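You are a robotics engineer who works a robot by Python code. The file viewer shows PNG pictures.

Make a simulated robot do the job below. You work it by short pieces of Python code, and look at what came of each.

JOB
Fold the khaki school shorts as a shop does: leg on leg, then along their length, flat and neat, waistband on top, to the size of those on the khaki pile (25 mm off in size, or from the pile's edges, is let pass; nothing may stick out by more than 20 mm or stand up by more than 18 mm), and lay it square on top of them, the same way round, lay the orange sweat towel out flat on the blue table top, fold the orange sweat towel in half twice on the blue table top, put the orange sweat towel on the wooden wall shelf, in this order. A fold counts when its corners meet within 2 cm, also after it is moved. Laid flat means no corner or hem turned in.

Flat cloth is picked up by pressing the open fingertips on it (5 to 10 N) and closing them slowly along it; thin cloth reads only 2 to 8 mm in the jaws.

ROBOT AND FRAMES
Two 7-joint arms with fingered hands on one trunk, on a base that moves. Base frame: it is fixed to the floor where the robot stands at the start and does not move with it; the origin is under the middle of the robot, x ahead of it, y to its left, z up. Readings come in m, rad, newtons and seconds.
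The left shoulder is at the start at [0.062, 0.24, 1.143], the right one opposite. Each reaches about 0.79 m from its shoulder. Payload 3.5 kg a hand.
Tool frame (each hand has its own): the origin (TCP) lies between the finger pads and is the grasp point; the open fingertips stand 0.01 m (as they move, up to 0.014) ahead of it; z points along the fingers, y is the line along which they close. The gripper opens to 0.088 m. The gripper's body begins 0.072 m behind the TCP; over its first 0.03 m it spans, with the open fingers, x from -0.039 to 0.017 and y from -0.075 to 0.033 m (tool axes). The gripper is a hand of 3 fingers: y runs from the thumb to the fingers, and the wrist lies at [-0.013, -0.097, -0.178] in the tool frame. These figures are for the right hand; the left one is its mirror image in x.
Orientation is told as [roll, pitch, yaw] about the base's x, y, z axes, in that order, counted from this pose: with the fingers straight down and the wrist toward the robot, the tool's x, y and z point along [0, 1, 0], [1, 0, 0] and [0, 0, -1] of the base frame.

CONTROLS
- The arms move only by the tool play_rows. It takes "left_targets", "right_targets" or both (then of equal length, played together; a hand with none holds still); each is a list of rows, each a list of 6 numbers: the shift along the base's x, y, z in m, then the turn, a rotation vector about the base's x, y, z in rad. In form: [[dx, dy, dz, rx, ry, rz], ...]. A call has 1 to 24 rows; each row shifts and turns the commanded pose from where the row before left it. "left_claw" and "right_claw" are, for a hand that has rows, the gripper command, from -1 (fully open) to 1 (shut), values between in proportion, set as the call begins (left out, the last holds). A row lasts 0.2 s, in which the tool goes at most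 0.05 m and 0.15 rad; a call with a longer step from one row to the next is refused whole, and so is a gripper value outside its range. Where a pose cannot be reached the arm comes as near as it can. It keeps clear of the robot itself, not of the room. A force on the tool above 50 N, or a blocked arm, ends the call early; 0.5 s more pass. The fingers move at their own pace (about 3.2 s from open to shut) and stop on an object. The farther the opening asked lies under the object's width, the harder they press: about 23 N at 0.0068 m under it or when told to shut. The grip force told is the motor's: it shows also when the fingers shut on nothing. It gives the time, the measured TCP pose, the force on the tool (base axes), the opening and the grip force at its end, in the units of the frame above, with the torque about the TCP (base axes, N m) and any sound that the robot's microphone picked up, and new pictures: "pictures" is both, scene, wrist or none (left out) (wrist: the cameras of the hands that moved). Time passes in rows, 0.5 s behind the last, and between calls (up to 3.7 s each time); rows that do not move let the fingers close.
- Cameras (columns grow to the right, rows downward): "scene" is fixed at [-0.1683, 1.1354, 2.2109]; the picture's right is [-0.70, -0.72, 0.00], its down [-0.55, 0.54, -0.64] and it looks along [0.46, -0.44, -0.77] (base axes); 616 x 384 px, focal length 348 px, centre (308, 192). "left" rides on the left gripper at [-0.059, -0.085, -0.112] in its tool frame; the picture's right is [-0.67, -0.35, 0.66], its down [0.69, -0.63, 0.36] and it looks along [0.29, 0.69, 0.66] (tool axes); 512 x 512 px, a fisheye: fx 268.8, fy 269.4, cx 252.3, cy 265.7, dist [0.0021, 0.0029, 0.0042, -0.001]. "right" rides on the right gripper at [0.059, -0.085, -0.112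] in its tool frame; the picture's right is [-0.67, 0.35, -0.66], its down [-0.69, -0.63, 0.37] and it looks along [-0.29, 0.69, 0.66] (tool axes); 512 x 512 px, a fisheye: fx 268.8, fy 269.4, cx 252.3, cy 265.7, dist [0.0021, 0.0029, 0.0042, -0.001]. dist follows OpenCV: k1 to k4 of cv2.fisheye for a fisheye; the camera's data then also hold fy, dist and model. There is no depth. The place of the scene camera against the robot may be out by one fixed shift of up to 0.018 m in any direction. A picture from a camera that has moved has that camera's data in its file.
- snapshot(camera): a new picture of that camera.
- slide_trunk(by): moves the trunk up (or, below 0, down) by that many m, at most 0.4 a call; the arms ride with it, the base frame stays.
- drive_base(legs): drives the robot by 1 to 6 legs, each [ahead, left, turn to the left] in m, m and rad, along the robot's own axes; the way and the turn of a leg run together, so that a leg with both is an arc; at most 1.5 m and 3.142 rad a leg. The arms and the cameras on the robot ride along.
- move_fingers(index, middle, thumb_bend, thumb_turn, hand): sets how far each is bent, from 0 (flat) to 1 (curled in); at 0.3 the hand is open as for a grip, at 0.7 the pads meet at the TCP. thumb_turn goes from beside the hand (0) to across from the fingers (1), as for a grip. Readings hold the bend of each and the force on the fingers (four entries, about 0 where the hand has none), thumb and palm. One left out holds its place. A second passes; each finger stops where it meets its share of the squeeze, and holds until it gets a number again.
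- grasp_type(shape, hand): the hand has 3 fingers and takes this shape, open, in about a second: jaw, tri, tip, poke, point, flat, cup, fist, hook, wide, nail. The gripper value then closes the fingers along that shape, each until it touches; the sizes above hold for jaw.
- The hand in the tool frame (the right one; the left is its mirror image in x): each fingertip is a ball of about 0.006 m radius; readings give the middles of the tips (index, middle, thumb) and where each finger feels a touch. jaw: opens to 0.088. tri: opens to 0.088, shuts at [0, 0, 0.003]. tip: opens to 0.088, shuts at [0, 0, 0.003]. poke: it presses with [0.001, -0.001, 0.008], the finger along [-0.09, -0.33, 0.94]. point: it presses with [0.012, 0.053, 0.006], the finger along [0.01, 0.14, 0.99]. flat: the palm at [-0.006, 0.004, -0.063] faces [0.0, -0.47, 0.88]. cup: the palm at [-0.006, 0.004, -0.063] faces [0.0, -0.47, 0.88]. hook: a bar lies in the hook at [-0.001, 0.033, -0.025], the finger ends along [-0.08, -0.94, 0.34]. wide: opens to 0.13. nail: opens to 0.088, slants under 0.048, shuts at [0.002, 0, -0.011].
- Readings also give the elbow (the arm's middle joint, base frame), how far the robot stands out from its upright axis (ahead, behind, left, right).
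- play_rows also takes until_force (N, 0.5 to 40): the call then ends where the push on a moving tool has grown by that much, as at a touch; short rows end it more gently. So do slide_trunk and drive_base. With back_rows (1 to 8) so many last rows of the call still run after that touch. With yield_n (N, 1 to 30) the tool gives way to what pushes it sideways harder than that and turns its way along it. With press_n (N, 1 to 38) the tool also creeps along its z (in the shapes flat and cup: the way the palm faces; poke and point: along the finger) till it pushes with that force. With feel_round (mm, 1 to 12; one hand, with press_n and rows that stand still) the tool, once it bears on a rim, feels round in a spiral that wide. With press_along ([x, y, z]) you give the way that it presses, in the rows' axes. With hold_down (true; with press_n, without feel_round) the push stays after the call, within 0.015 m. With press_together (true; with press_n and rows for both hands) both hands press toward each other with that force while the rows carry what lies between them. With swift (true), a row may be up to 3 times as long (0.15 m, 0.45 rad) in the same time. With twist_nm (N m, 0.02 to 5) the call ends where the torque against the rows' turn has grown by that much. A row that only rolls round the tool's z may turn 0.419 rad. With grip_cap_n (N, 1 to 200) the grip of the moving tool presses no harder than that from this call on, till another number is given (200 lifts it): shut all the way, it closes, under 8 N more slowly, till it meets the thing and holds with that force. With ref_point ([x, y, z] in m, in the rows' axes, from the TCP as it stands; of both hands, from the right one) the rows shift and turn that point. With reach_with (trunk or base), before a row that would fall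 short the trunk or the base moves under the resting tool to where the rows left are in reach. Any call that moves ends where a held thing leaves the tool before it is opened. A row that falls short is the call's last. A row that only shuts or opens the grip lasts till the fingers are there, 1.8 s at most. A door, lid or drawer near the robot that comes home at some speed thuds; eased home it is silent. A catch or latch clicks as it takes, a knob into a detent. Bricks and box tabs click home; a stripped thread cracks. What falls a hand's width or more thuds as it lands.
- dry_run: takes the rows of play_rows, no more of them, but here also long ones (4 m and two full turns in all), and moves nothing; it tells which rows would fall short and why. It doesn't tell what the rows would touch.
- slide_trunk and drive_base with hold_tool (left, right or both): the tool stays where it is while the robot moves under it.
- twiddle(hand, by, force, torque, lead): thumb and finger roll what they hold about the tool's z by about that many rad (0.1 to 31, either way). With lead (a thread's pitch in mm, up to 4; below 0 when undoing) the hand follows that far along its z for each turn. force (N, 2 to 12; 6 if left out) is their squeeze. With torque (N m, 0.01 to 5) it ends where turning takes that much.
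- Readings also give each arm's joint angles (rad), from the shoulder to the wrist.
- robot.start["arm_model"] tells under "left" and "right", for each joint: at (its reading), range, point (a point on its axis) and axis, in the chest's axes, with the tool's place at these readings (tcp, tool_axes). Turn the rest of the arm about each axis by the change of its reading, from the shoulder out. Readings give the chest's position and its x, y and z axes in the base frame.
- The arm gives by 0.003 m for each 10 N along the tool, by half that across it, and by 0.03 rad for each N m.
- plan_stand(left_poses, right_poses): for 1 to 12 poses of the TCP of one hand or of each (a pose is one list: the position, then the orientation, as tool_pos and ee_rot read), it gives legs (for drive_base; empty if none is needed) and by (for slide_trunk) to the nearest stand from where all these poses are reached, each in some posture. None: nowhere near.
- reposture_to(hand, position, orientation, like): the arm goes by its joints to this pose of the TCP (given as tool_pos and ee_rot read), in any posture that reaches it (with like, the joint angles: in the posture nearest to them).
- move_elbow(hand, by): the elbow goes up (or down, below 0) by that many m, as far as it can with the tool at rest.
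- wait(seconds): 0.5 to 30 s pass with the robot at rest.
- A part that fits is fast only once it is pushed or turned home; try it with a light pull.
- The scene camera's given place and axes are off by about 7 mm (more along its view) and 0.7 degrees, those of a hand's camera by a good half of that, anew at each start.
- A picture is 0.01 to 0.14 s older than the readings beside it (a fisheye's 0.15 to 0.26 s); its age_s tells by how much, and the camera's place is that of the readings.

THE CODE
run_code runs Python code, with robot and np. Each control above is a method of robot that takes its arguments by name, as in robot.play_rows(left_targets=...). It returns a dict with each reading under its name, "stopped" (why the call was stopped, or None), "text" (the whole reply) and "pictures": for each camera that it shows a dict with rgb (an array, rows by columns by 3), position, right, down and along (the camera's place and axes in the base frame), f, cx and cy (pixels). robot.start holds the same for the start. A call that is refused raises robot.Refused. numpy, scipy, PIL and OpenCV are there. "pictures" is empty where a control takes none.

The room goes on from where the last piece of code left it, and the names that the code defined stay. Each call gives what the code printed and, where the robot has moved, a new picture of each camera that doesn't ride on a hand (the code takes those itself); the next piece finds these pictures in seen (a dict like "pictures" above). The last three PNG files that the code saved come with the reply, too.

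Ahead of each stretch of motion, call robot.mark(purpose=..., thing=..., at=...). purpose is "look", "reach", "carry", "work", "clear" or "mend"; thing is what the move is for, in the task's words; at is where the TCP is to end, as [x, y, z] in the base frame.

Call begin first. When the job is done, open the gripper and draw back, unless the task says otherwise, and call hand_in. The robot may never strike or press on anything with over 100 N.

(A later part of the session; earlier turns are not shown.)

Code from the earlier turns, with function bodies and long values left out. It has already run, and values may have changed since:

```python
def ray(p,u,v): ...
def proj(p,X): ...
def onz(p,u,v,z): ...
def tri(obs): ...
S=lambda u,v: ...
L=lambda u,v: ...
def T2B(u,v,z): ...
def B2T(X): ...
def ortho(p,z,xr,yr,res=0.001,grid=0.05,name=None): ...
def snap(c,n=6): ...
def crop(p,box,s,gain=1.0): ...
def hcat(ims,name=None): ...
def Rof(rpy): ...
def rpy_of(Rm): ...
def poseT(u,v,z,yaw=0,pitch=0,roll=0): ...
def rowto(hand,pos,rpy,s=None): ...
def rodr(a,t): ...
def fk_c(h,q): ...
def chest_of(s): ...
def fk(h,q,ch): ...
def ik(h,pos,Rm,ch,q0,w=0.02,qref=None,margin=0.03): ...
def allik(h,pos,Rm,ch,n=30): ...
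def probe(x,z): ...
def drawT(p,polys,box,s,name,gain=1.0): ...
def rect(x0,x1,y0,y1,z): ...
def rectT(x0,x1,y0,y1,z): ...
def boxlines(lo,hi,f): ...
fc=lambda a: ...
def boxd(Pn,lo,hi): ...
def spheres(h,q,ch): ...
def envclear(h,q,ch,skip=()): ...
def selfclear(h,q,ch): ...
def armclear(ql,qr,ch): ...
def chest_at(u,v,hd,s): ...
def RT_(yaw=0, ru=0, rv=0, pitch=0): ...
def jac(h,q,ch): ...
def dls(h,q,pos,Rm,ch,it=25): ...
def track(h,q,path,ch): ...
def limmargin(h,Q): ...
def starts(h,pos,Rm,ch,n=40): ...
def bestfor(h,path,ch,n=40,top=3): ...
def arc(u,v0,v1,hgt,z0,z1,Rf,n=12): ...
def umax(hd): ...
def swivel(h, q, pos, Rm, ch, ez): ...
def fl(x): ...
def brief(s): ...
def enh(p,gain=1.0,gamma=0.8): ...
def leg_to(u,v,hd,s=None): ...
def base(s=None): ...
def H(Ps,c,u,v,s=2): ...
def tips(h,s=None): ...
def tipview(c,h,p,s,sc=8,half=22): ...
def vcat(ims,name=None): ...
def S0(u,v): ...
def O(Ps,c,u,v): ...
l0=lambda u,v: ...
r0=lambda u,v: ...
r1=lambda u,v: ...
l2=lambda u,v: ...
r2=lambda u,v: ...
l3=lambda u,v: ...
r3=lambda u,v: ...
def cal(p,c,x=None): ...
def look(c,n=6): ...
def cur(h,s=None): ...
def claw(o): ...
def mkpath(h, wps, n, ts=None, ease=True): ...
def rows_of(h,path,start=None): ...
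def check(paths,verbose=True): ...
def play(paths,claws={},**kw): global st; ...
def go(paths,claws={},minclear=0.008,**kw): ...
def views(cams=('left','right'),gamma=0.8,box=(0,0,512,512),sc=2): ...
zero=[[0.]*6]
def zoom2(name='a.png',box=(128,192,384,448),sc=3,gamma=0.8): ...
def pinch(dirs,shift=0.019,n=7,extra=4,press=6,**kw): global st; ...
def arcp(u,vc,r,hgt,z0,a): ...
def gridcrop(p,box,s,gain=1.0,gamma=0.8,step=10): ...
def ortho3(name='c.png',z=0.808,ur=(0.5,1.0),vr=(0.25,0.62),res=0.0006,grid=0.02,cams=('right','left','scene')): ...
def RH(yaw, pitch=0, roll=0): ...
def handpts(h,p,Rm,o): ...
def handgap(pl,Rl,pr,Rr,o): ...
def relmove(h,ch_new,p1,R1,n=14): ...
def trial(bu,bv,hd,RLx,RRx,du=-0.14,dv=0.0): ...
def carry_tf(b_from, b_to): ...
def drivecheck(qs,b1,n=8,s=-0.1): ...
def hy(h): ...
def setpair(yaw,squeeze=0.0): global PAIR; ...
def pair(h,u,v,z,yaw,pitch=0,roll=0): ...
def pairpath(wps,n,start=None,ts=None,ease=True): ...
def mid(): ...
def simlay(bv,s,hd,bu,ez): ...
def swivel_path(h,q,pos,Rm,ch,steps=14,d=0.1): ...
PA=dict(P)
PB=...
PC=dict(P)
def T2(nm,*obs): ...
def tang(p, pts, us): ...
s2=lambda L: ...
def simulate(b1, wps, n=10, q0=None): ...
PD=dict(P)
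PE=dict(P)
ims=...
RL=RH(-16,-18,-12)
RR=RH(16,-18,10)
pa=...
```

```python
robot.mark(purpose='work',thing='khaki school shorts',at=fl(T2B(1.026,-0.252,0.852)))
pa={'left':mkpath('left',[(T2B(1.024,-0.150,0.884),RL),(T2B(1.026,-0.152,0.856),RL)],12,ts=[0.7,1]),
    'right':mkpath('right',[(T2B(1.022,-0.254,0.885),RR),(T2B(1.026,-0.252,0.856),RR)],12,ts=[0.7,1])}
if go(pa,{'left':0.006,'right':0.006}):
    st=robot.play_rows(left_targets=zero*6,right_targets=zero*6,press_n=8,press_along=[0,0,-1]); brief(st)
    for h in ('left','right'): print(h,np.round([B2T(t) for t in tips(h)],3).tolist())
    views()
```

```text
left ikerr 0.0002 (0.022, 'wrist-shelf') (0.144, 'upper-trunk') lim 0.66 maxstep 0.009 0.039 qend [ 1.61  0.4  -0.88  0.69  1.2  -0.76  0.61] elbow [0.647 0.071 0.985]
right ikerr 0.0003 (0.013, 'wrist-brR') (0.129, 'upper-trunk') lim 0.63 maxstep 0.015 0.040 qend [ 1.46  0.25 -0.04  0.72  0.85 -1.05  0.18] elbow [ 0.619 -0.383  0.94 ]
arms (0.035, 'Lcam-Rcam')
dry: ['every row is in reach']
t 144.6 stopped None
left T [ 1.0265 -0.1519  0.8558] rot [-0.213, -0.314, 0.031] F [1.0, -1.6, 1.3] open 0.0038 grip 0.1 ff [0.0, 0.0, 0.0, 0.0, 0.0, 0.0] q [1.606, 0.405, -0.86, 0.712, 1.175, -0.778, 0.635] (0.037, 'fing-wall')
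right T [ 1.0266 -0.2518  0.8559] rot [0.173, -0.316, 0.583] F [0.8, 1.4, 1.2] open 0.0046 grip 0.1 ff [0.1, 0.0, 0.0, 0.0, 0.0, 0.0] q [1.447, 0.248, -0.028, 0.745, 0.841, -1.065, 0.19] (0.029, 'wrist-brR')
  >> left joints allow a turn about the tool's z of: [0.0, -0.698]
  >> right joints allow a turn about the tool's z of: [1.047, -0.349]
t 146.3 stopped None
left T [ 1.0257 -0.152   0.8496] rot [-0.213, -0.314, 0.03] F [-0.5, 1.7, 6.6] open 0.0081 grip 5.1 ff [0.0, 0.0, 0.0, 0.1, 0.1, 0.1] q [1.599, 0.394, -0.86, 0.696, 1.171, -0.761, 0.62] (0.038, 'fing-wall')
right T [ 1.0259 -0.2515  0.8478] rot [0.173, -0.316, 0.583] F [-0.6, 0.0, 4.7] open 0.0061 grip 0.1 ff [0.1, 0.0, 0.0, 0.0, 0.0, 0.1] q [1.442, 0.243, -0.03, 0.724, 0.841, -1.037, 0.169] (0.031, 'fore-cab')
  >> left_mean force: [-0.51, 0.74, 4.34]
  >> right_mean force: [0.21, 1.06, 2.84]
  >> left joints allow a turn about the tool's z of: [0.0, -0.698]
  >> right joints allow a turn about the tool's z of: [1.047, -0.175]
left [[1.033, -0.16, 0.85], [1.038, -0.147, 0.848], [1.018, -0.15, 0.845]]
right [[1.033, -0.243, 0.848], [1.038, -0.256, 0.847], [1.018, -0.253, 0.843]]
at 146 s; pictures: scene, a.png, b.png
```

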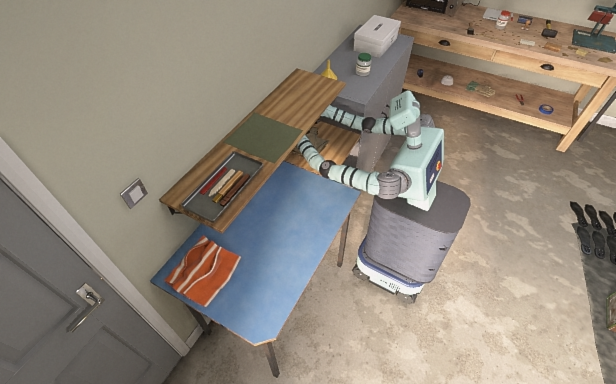

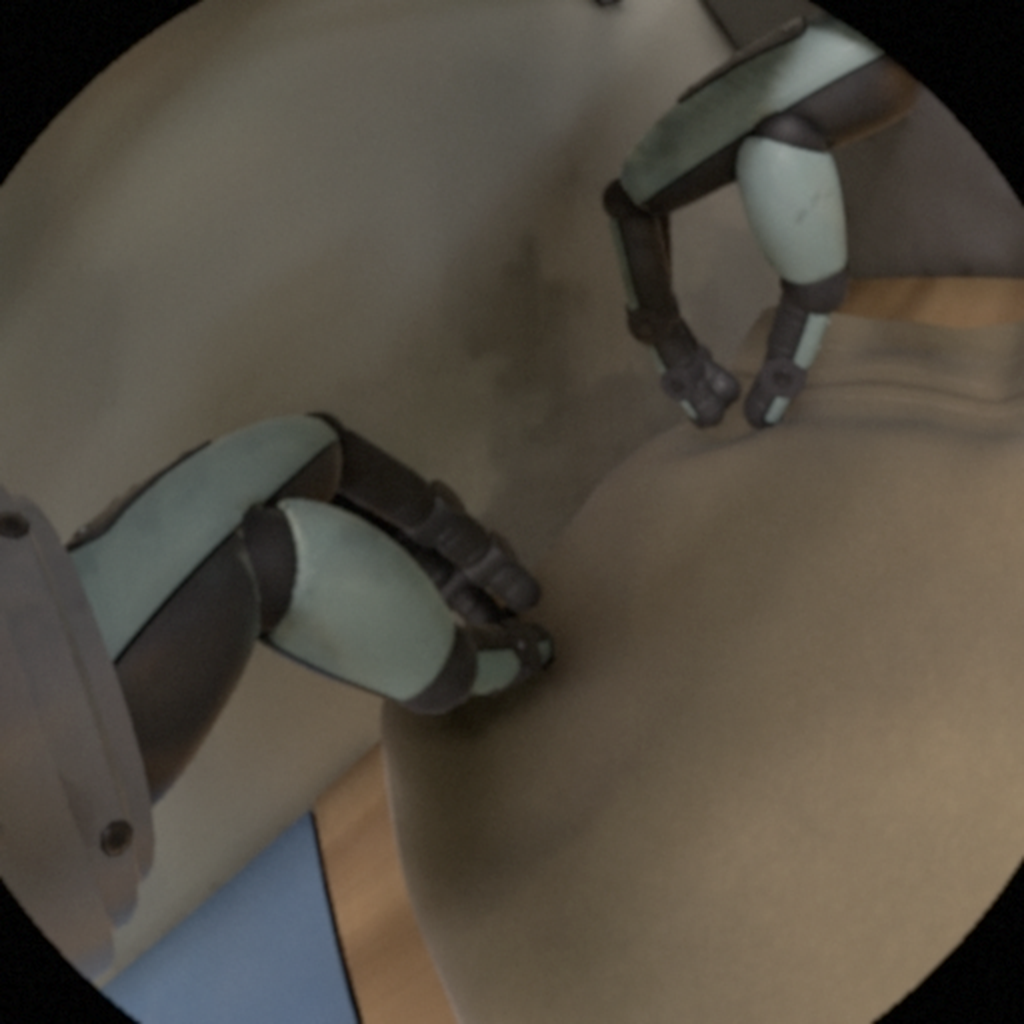

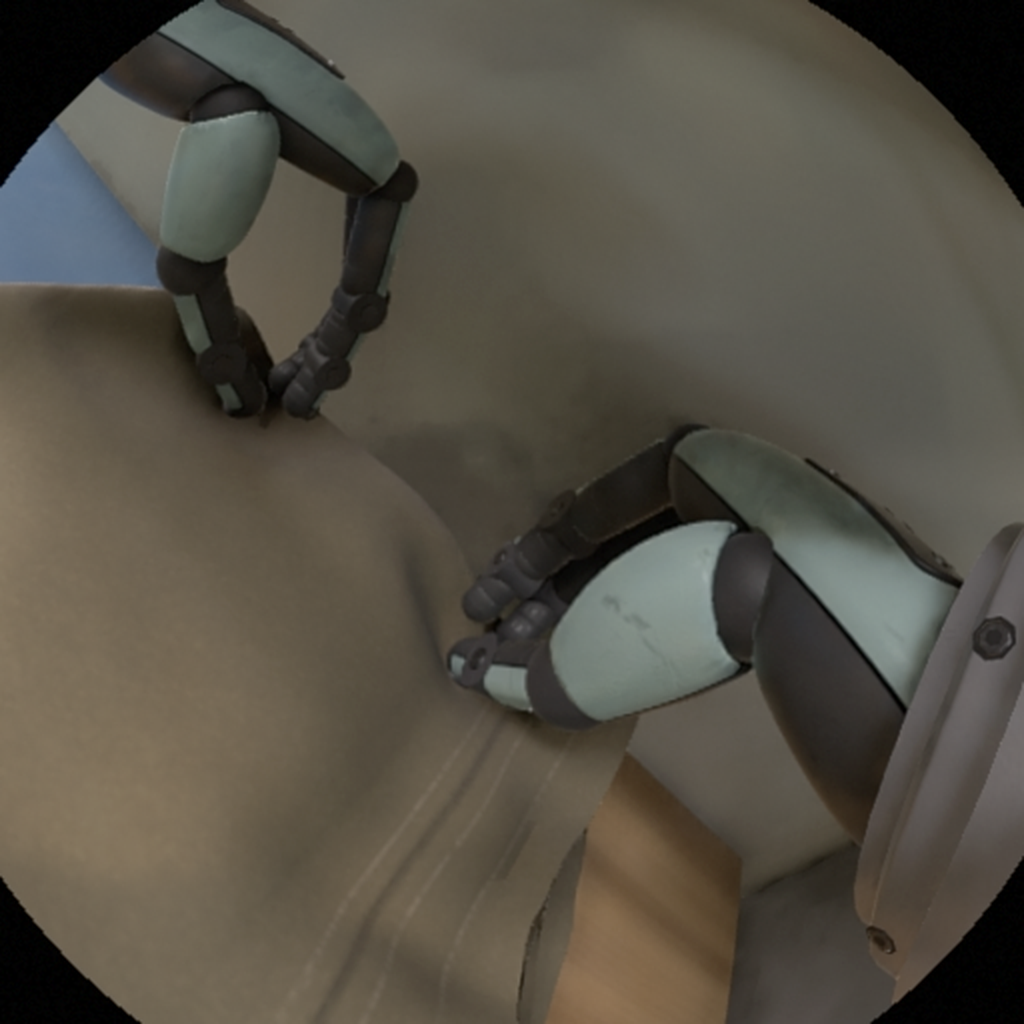

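```python
robot.mark(purpose='work',thing='khaki school shorts',at=fl(T2B(1.027,-0.207,0.852)))
pa={'left':mkpath('left',[(T2B(1.024,-0.150,0.876),RL),(T2B(1.005,-0.11,0.888),RL),(T2B(0.98,-0.085,0.89),RL)],10,ts=[0.3,0.62,1]),
    'right':mkpath('right',[(T2B(1.025,-0.248,0.877),RR),(T2B(1.026,-0.211,0.879),RR),(T2B(1.027,-0.207,0.855),RR)],10,ts=[0.33,0.66,1])}
if go(pa):
    st=robot.play_rows(right_targets=zero*6,press_n=9,press_along=[0,0,-1]); brief(st)
    print(np.round([B2T(t) for t in tips('right')],3).tolist())
    views()
```

```text
left ikerr 0.0004 (0.021, 'wrist-shelf') (0.144, 'upper-trunk') lim 0.65 maxstep 0.022 0.002 qend [ 1.46  0.72 -0.82  1.23  1.19 -0.97  0.86] elbow [0.629 0.175 0.975]
right ikerr 0.0002 (0.02, 'wrist-brR') (0.126, 'upper-trunk') lim 0.57 maxstep 0.017 0.001 qend [ 1.53  0.18 -0.07  0.61  0.77 -0.96  0.21] elbow [ 0.621 -0.355  0.956]
arms (0.044, 'Lcam-Rcam')
dry: ['every row is in reach']
t 147.5 stopped stopped in row 5 (left hand): the held thing left the tool; the commanded pose is now the measured one
left T [ 1.0213 -0.1444  0.8781] rot [-0.215, -0.314, 0.031] F [0.5, 1.0, 1.9] open 0.0055 grip 0.0 ff [0.0, 0.1, 0.0, 0.1, 0.1, 0.1] q [1.604, 0.459, -0.843, 0.813, 1.175, -0.855, 0.7] (0.031, 'wrist-shelf')
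right T [ 1.0256 -0.2443  0.8762] rot [0.173, -0.314, 0.583] F [-0.9, 0.1, 0.2] open 0.0064 grip 0.1 ff [0.0, 0.0, 0.0, 0.1, 0.0, 0.0] q [1.477, 0.244, -0.026, 0.763, 0.838, -1.115, 0.239] (0.02, 'wrist-brR')
  >> left joints allow a turn about the tool's z of: [0.175, -0.873]
  >> right joints allow a turn about the tool's z of: [1.047, -0.349]
  >> stopped in row 5 (left hand): the held thing left the tool; the commanded pose is now the measured one
t 149.2 stopped None
left T [ 1.0215 -0.1446  0.8779] rot [-0.213, -0.312, 0.031] F [0.5, 1.0, 1.9] open 0.0064 grip 0.0 ff [0.1, 0.0, 0.0, 0.1, 0.0, 0.1] q [1.604, 0.459, -0.843, 0.813, 1.176, -0.855, 0.698] (0.031, 'wrist-shelf')
right T [ 1.0256 -0.2445  0.8595] rot [0.173, -0.314, 0.583] F [-0.6, 2.1, 1.3] open 0.0064 grip 0.0 ff [0.1, 0.0, 0.1, 0.0, 0.1, 0.0] q [1.456, 0.237, -0.031, 0.749, 0.831, -1.073, 0.213] (0.03, 'wrist-brR')
  >> left_mean force: [0.54, 0.95, 1.84]
  >> right_mean force: [-0.27, 1.19, 1.3]
  >> right joints allow a turn about the tool's z of: [1.047, -0.349]
[[1.033, -0.236, 0.86], [1.038, -0.249, 0.858], [1.016, -0.247, 0.855]]
at 149 s; pictures: scene, a.png, b.png
```

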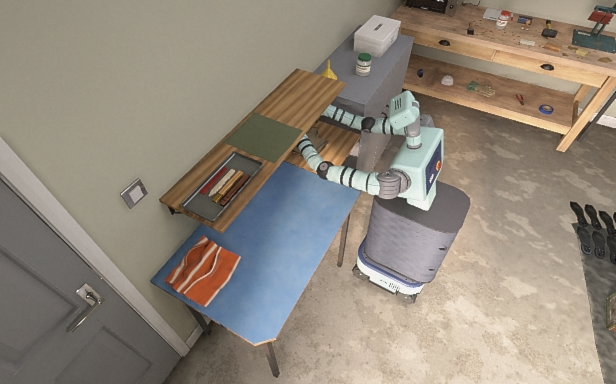

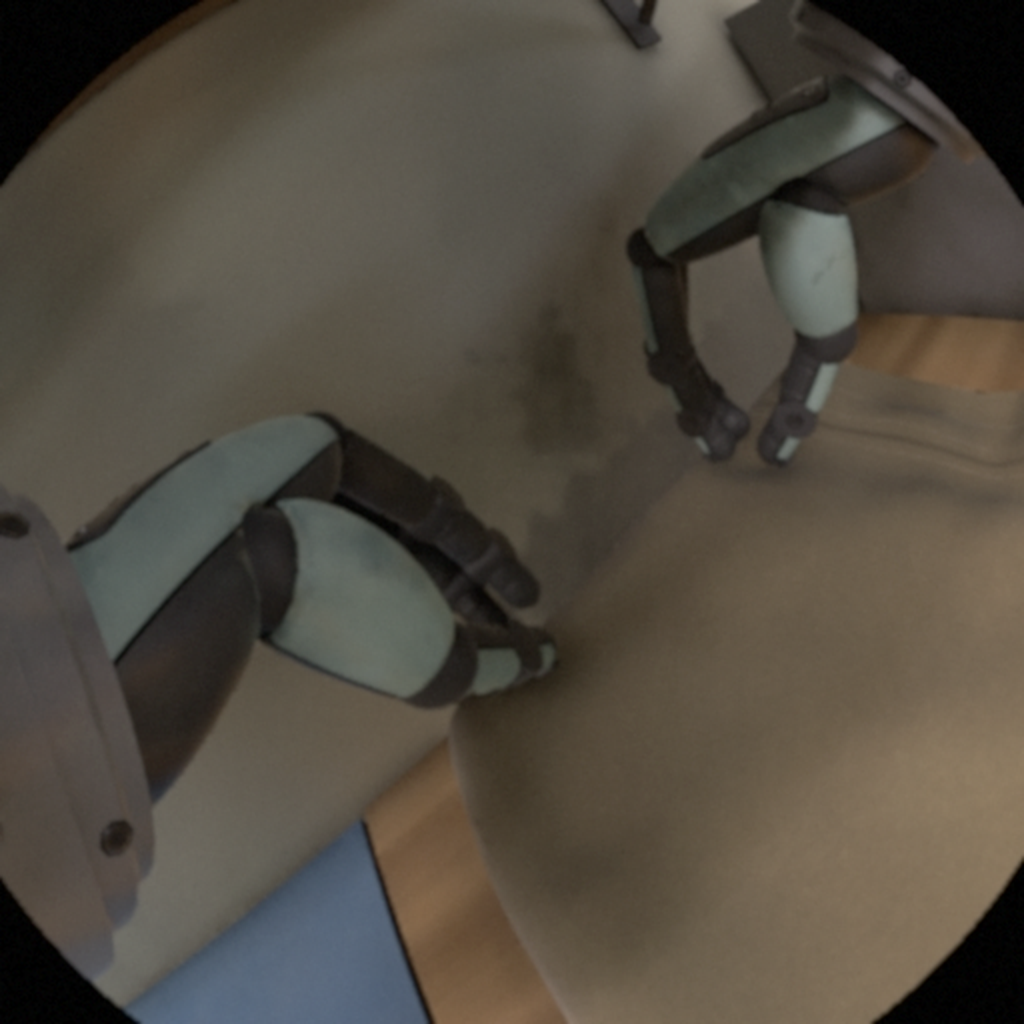

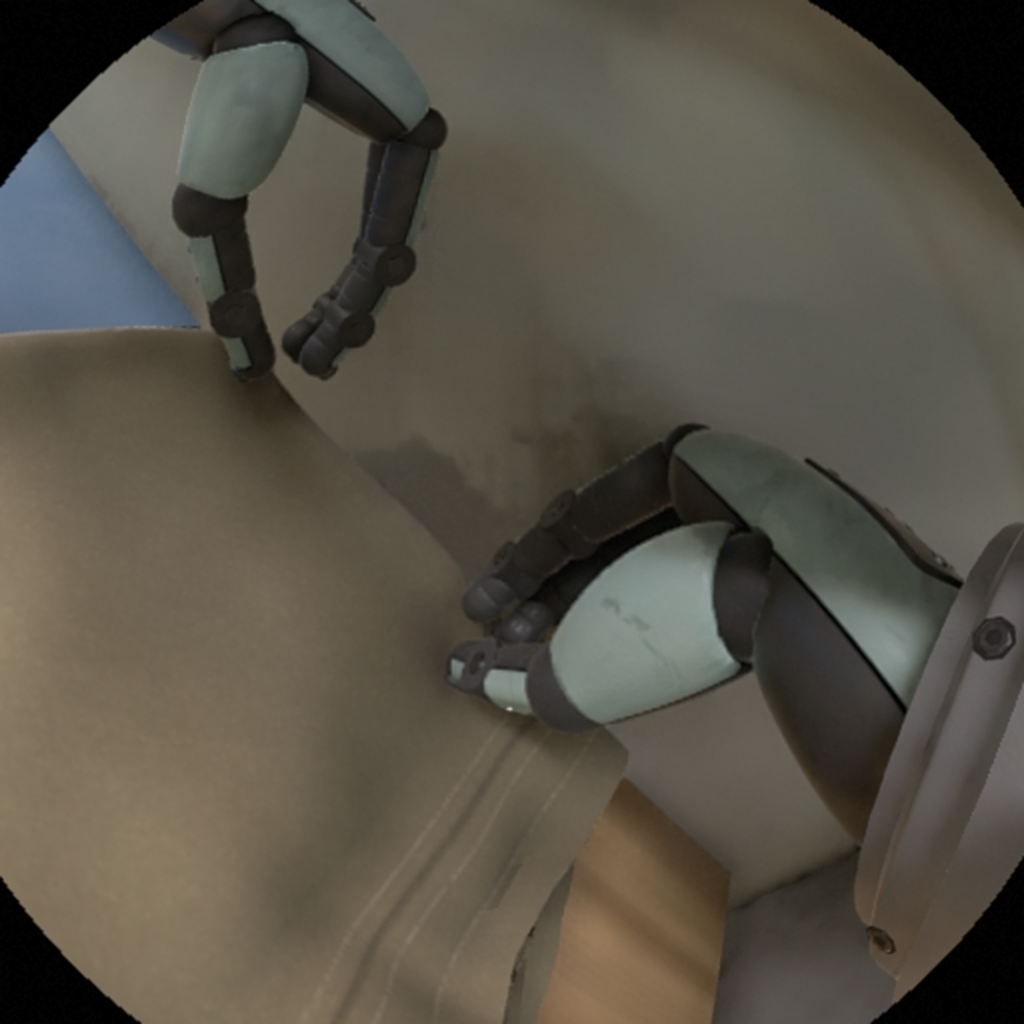

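```python
def go(paths,claws={},minclear=0.008,**kw):
    w,ok=check(paths)
    if w<minclear or not ok: print('NOT MOVED'); return False
    play(paths,claws,**kw); return st['stopped'] is None
pa={'left':mkpath('left',[(T2B(1.005,-0.11,0.888),RL),(T2B(0.98,-0.085,0.89),RL)],8,ts=[0.45,1]),
    'right':mkpath('right',[(T2B(1.025,-0.238,0.875),RR),(T2B(1.026,-0.211,0.876),RR),(T2B(1.027,-0.207,0.853),RR)],8,ts=[0.3,0.62,1])}
if go(pa):
    st=robot.play_rows(right_targets=zero*6,press_n=9,press_along=[0,0,-1]); brief(st)
    print(np.round([B2T(t) for t in tips('right')],3).tolist())
    views()
```

```text
left ikerr 0.0003 (0.021, 'wrist-shelf') (0.153, 'upper-trunk') lim 0.81 maxstep 0.013 0.002 qend [ 1.46  0.72 -0.81  1.24  1.19 -0.98  0.86] elbow [0.63  0.175 0.974]
right ikerr 0.0003 (0.025, 'wrist-brR') (0.126, 'upper-trunk') lim 0.58 maxstep 0.017 0.001 qend [ 1.52  0.18 -0.07  0.63  0.77 -0.97  0.22] elbow [ 0.622 -0.356  0.952]
arms (0.052, 'Lcam-Rcam')
dry: ['every row is in reach']
t 151.6 stopped None
left T [ 0.9799 -0.0857  0.8904] rot [-0.215, -0.314, 0.024] F [-1.1, -1.3, 2.5] open 0.0064 grip 0.0 ff [0.0, 0.1, 0.0, 0.0, 0.0, 0.1] q [1.456, 0.712, -0.798, 1.246, 1.183, -0.995, 0.869] (0.018, 'wrist-shelf')
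right T [ 1.0268 -0.2077  0.8528] rot [0.173, -0.314, 0.583] F [0.4, 1.3, 1.5] open 0.0061 grip 0.2 ff [0.0, 0.0, 0.0, 0.1, 0.0, 0.0] q [1.501, 0.182, -0.065, 0.661, 0.768, -0.995, 0.237] (0.037, 'fing-wall')
  >> left joints allow a turn about the tool's z of: [1.047, -1.571]
  >> right joints allow a turn about the tool's z of: [0.873, -0.175]
t 153.3 stopped None
left T [ 0.9801 -0.0856  0.8903] rot [-0.213, -0.314, 0.024] F [-1.0, -1.5, 2.4] open 0.0064 grip 0.0 ff [0.0, 0.0, 0.0, 0.0, 0.1, 0.0] q [1.456, 0.709, -0.798, 1.237, 1.183, -0.991, 0.864] (0.018, 'wrist-shelf')
right T [ 1.0265 -0.2072  0.8484] rot [0.173, -0.316, 0.583] F [-2.6, 0.3, 8.5] open 0.007 grip 0.2 ff [0.0, 0.0, 0.0, 0.1, 0.0, 0.0] q [1.501, 0.178, -0.066, 0.646, 0.768, -0.972, 0.222] (0.038, 'fing-wall')
  >> left_mean force: [-1.0, -1.38, 2.5]
  >> right_mean force: [-1.5, 0.55, 5.81]
  >> right joints allow a turn about the tool's z of: [0.873, -0.175]
[[1.034, -0.199, 0.849], [1.037, -0.212, 0.846], [1.019, -0.21, 0.844]]
at 153 s; pictures: scene, a.png, b.png
```

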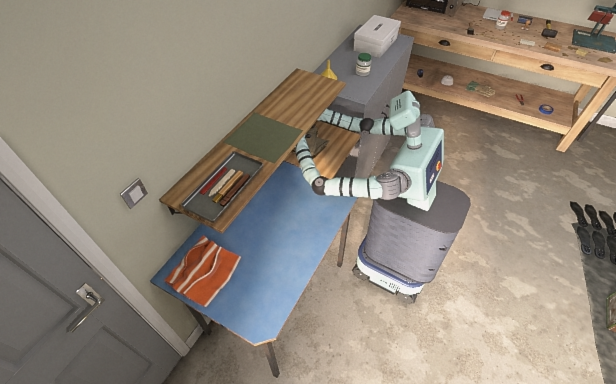

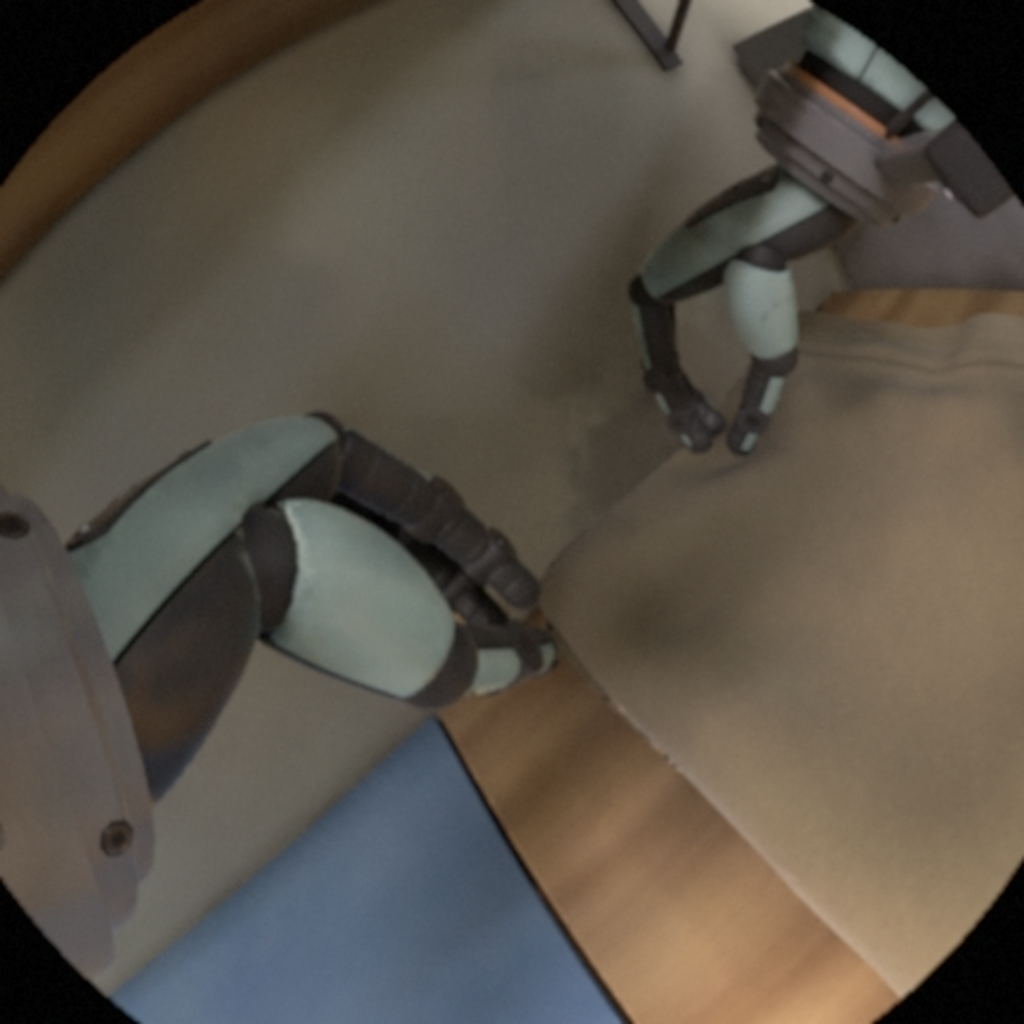

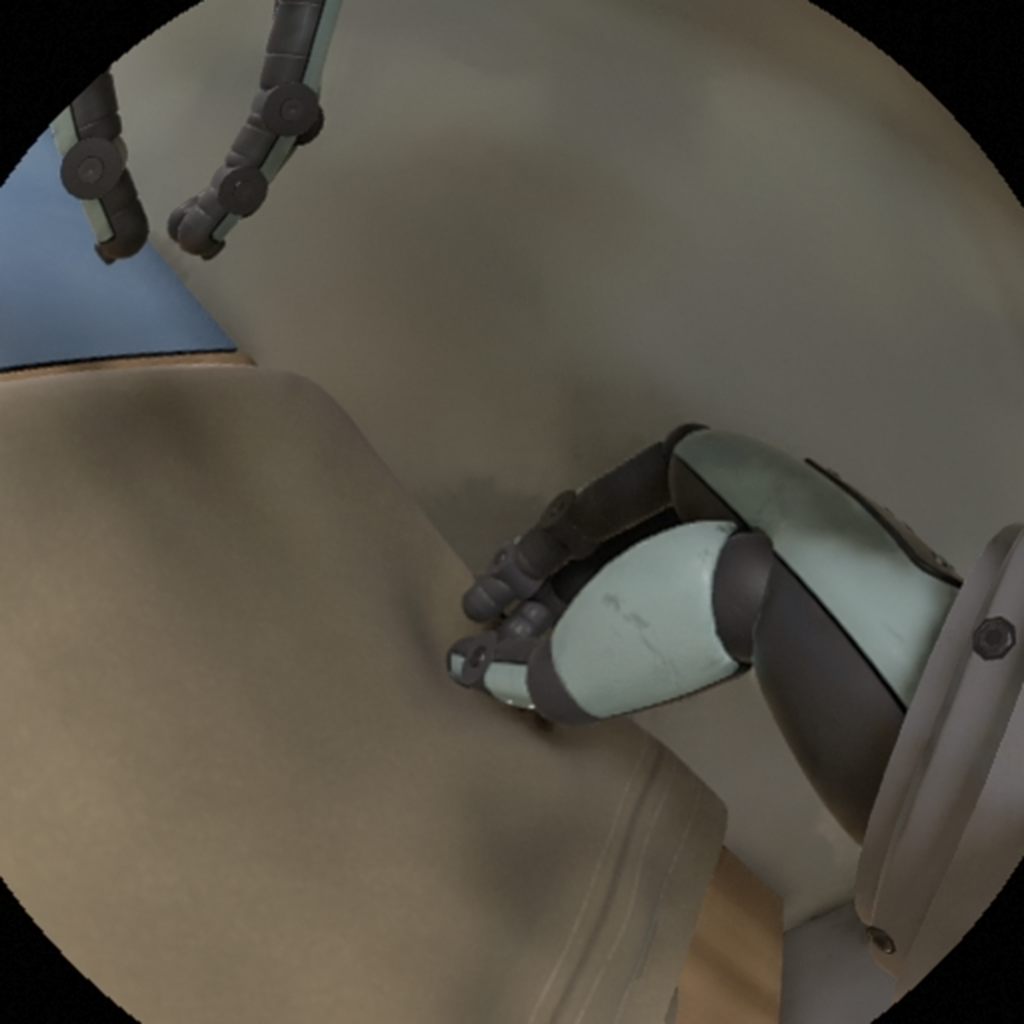

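```python
robot.mark(purpose='clear',thing='khaki school shorts',at=fl(T2B(0.85,-0.21,0.89)))
pa={'right':mkpath('right',[(T2B(1.024,-0.207,0.872),RR),(T2B(1.005,-0.21,0.888),RH(16,-21,10))],5)}
if go(pa):
    PF={c:look(c,8) for c in('left','right')}
    b0=base(); b1=(b0[0]-0.15,b0[1]+0.0,0)
    drivecheck({h:np.array(st[h+'_joint angles']) for h in('left','right')},b1,n=4)
    st=robot.drive_base(legs=[leg_to(*b1)]); brief(st); print(base())
    views(); PG={c:look(c,12) for c in('left','right')}
    ims=[ortho(enh(Ps[c],1.3),0.85,(0.96,1.12),(-0.34,-0.06),res=0.0003,grid=0.01) for Ps in (PF,PG) for c in ('left','right')]
    vcat([hcat(ims[:2],'c.png'),hcat(ims[2:],'c.png')],'c.png')
    for nm,Ps in (('F',PF),('G',PG)): print(nm,[np.round(B2T(Ps[c]['position']),3).tolist() for c in('left','right')])
```

```text
right ikerr 0.0003 (0.029, 'wrist-shelf') (0.126, 'upper-trunk') lim 0.58 maxstep 0.013 0.020 qend [ 1.4   0.19 -0.06  0.96  0.76 -1.15  0.37] elbow [ 0.61 -0.37  0.92]
arms (0.072, 'Lcam-Rcam')
dry: ['every row is in reach']
t 155.5 stopped None
left T [ 0.9807 -0.0857  0.8903] rot [-0.213, -0.314, 0.024] F [-0.5, -0.3, 1.7] open 0.0064 grip 0.1 ff [0.0, 0.1, 0.0, 0.1, 0.0, 0.0] q [1.456, 0.712, -0.798, 1.243, 1.183, -0.993, 0.867] (0.018, 'wrist-shelf')
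right T [ 1.0057 -0.2101  0.8844] rot [0.182, -0.365, 0.578] F [-0.9, 1.5, 1.2] open 0.0049 grip 0.0 ff [0.0, 0.0, 0.1, 0.1, 0.0, 0.0] q [1.391, 0.209, -0.091, 0.976, 0.78, -1.152, 0.396] (0.031, 'wrist-shelf')
  >> right joints allow a turn about the tool's z of: [1.222, -0.698]
[ 0.221 -0.145 -1.76 ] [((0.018, 'wrist-shelf'), array([ 0.979, -0.087,  0.893])), ((0.031, 'wrist-shelf'), array([ 1.004, -0.211,  0.887]))]
[ 0.171 -0.145 -1.174] [((0.018, 'wrist-shelf'), array([ 0.929, -0.079,  0.893])), ((0.031, 'wrist-shelf'), array([ 0.955, -0.203,  0.887]))]
[ 0.121 -0.145 -0.588] [((0.026, 'wrist-shelf'), array([ 0.878, -0.071,  0.893])), ((0.032, 'wrist-shelf'), array([ 0.905, -0.195,  0.887]))]
[ 0.071 -0.145 -0.002] [((0.056, 'wrist-shelf'), array([ 0.827, -0.064,  0.893])), ((0.049, 'wrist-shelf'), array([ 0.856, -0.187,  0.887]))]
t 157.5 stopped None
left T [ 0.8283 -0.0603  0.8894] rot [-0.209, -0.314, 0.056] F [1.0, 0.6, 1.7] open 0.0064 grip 0.0 ff [0.1, 0.0, 0.1, 0.0, 0.0, 0.0] q [1.456, 0.712, -0.799, 1.243, 1.18, -0.993, 0.867] (0.057, 'wrist-shelf')
right T [ 0.8576 -0.1844  0.8838] rot [0.175, -0.367, 0.613] F [-1.1, 1.1, -0.6] open 0.0049 grip 0.0 ff [0.1, 0.0, 0.1, 0.0, 0.0, 0.1] q [1.391, 0.209, -0.093, 0.976, 0.777, -1.148, 0.393] (0.05, 'wrist-shelf')
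(np.float64(0.067), np.float64(-0.1442), np.float64(-0.04))
F [[0.858, -0.085, 0.977], [0.885, -0.207, 0.965]]
G [[0.706, -0.064, 0.976], [0.736, -0.185, 0.964]]
at 157 s; pictures: scene, a.png, b.png, c.png
```

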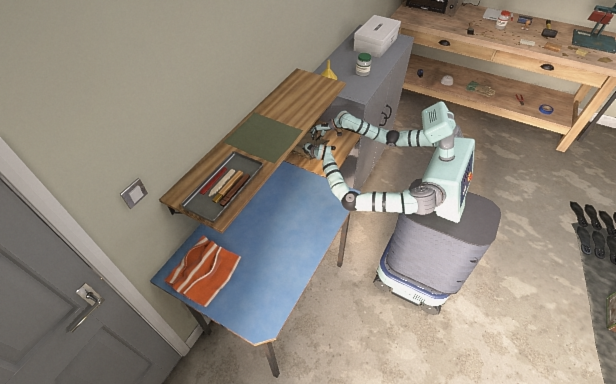

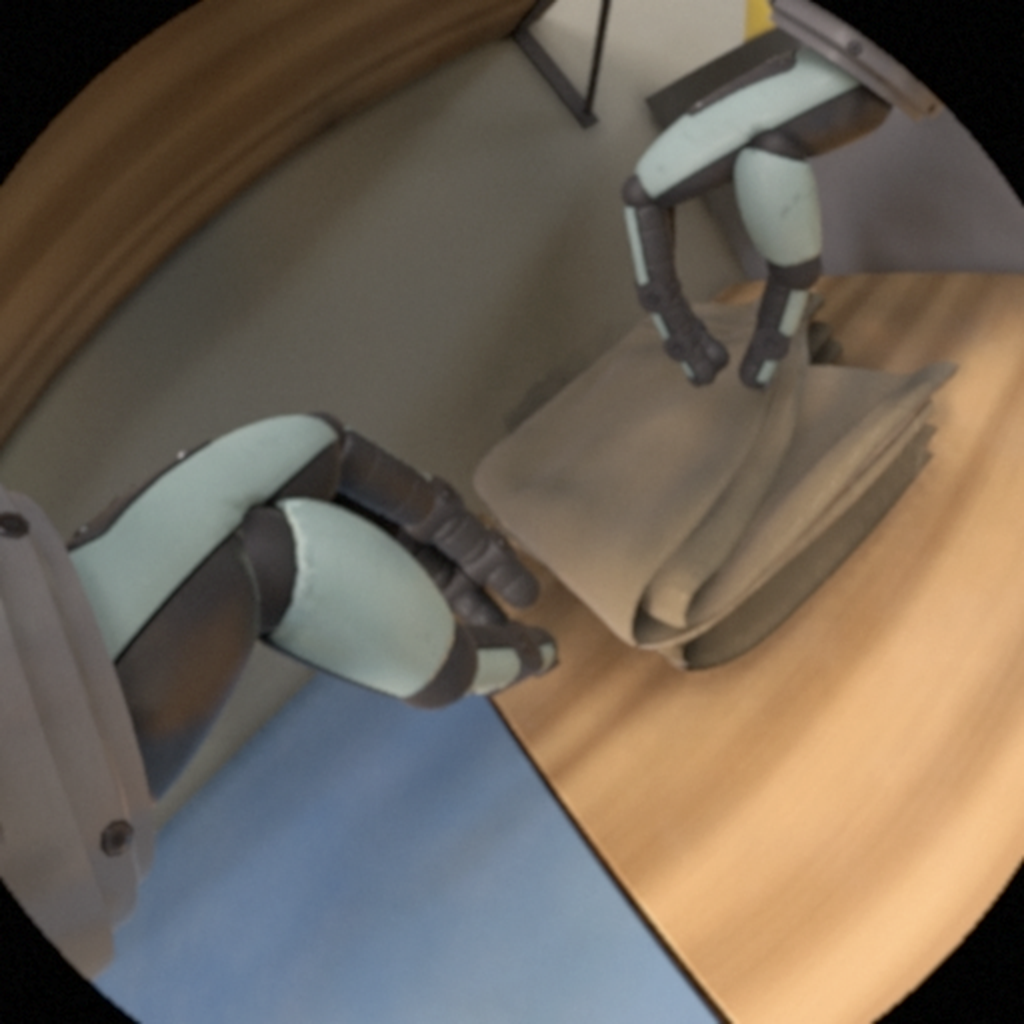

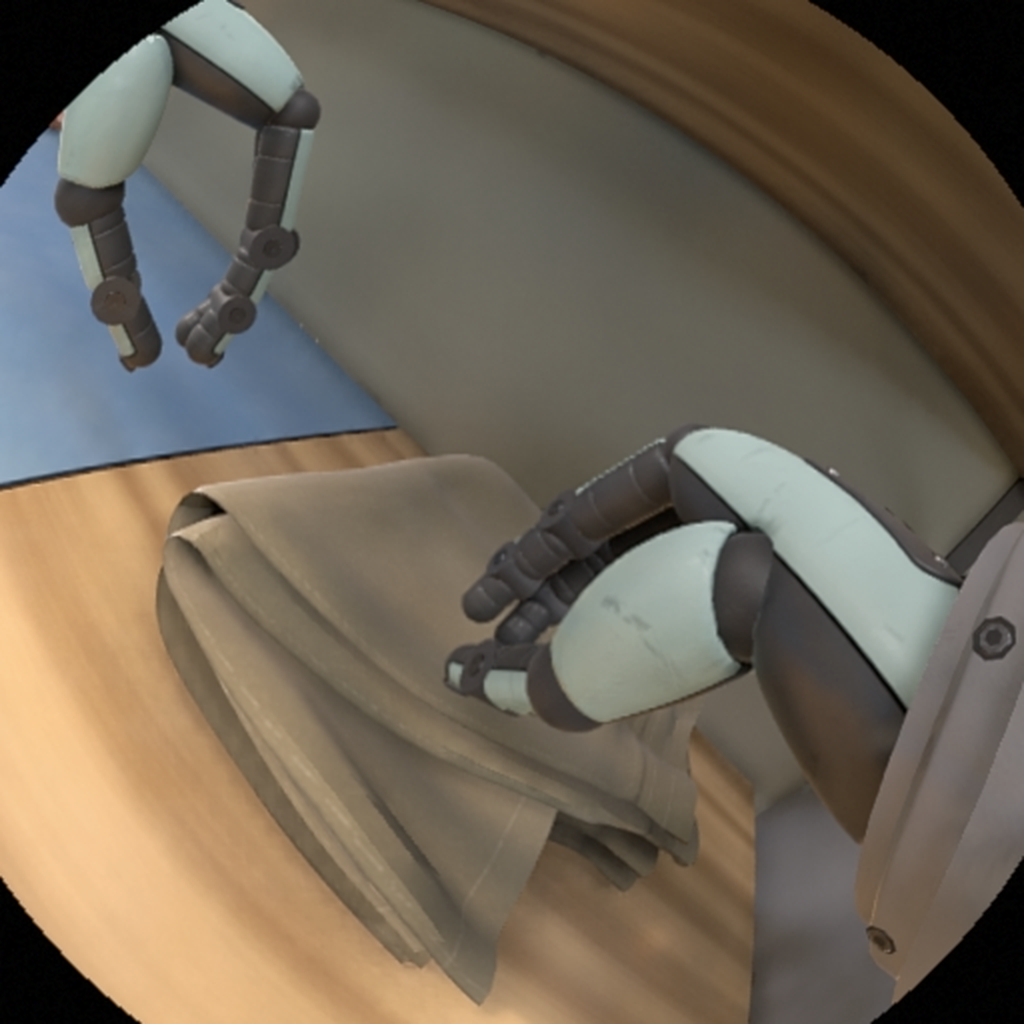

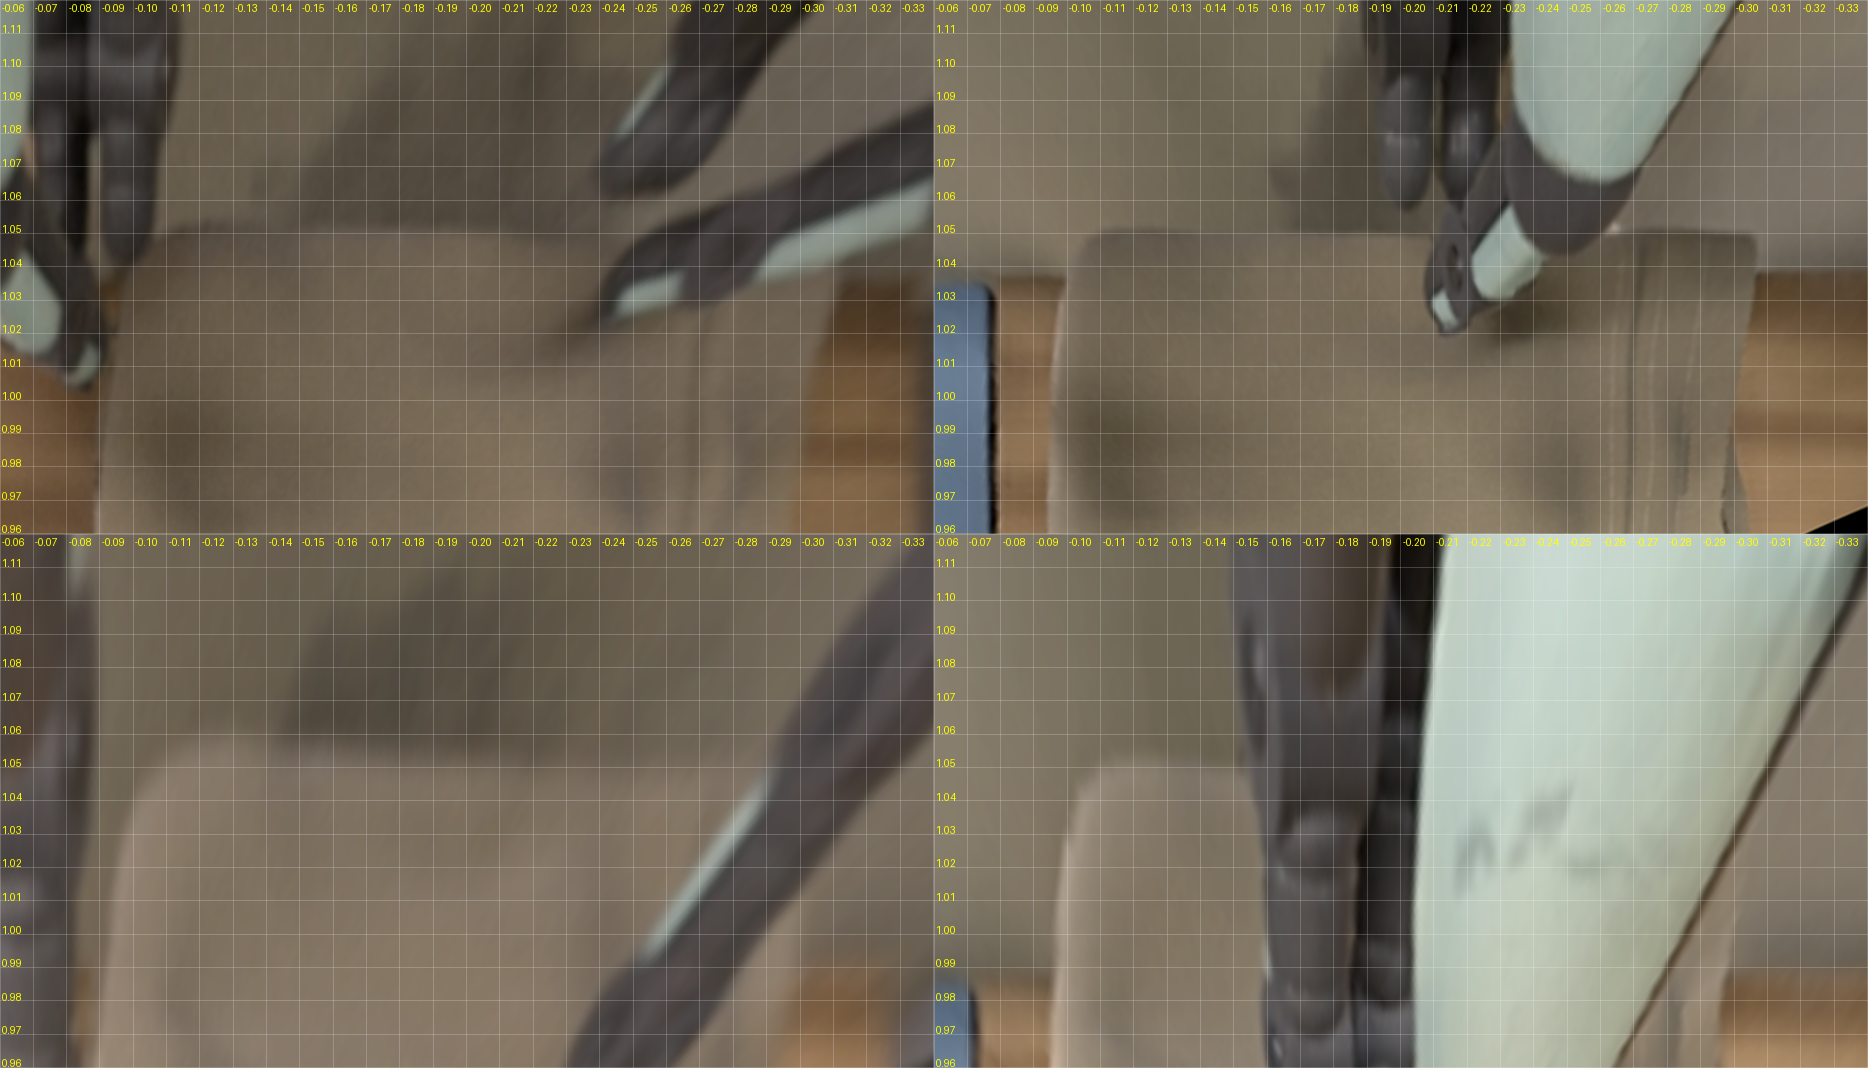

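```python
gridcrop(PG['left'],(230,130,490,345),6,gain=1.2,gamma=0.8).save('a.png')
gridcrop(PG['right'],(70,220,380,510),5,gain=1.2,gamma=0.8).save('b.png')
ims=[ortho(enh(PG[c],1.3),0.848,(0.77,1.0),(-0.34,-0.06),res=0.0003,grid=0.01) for c in ('left','right')]
hcat(ims,'c.png')
```

```text
at 157 s; pictures: a.png, b.png, c.png
```

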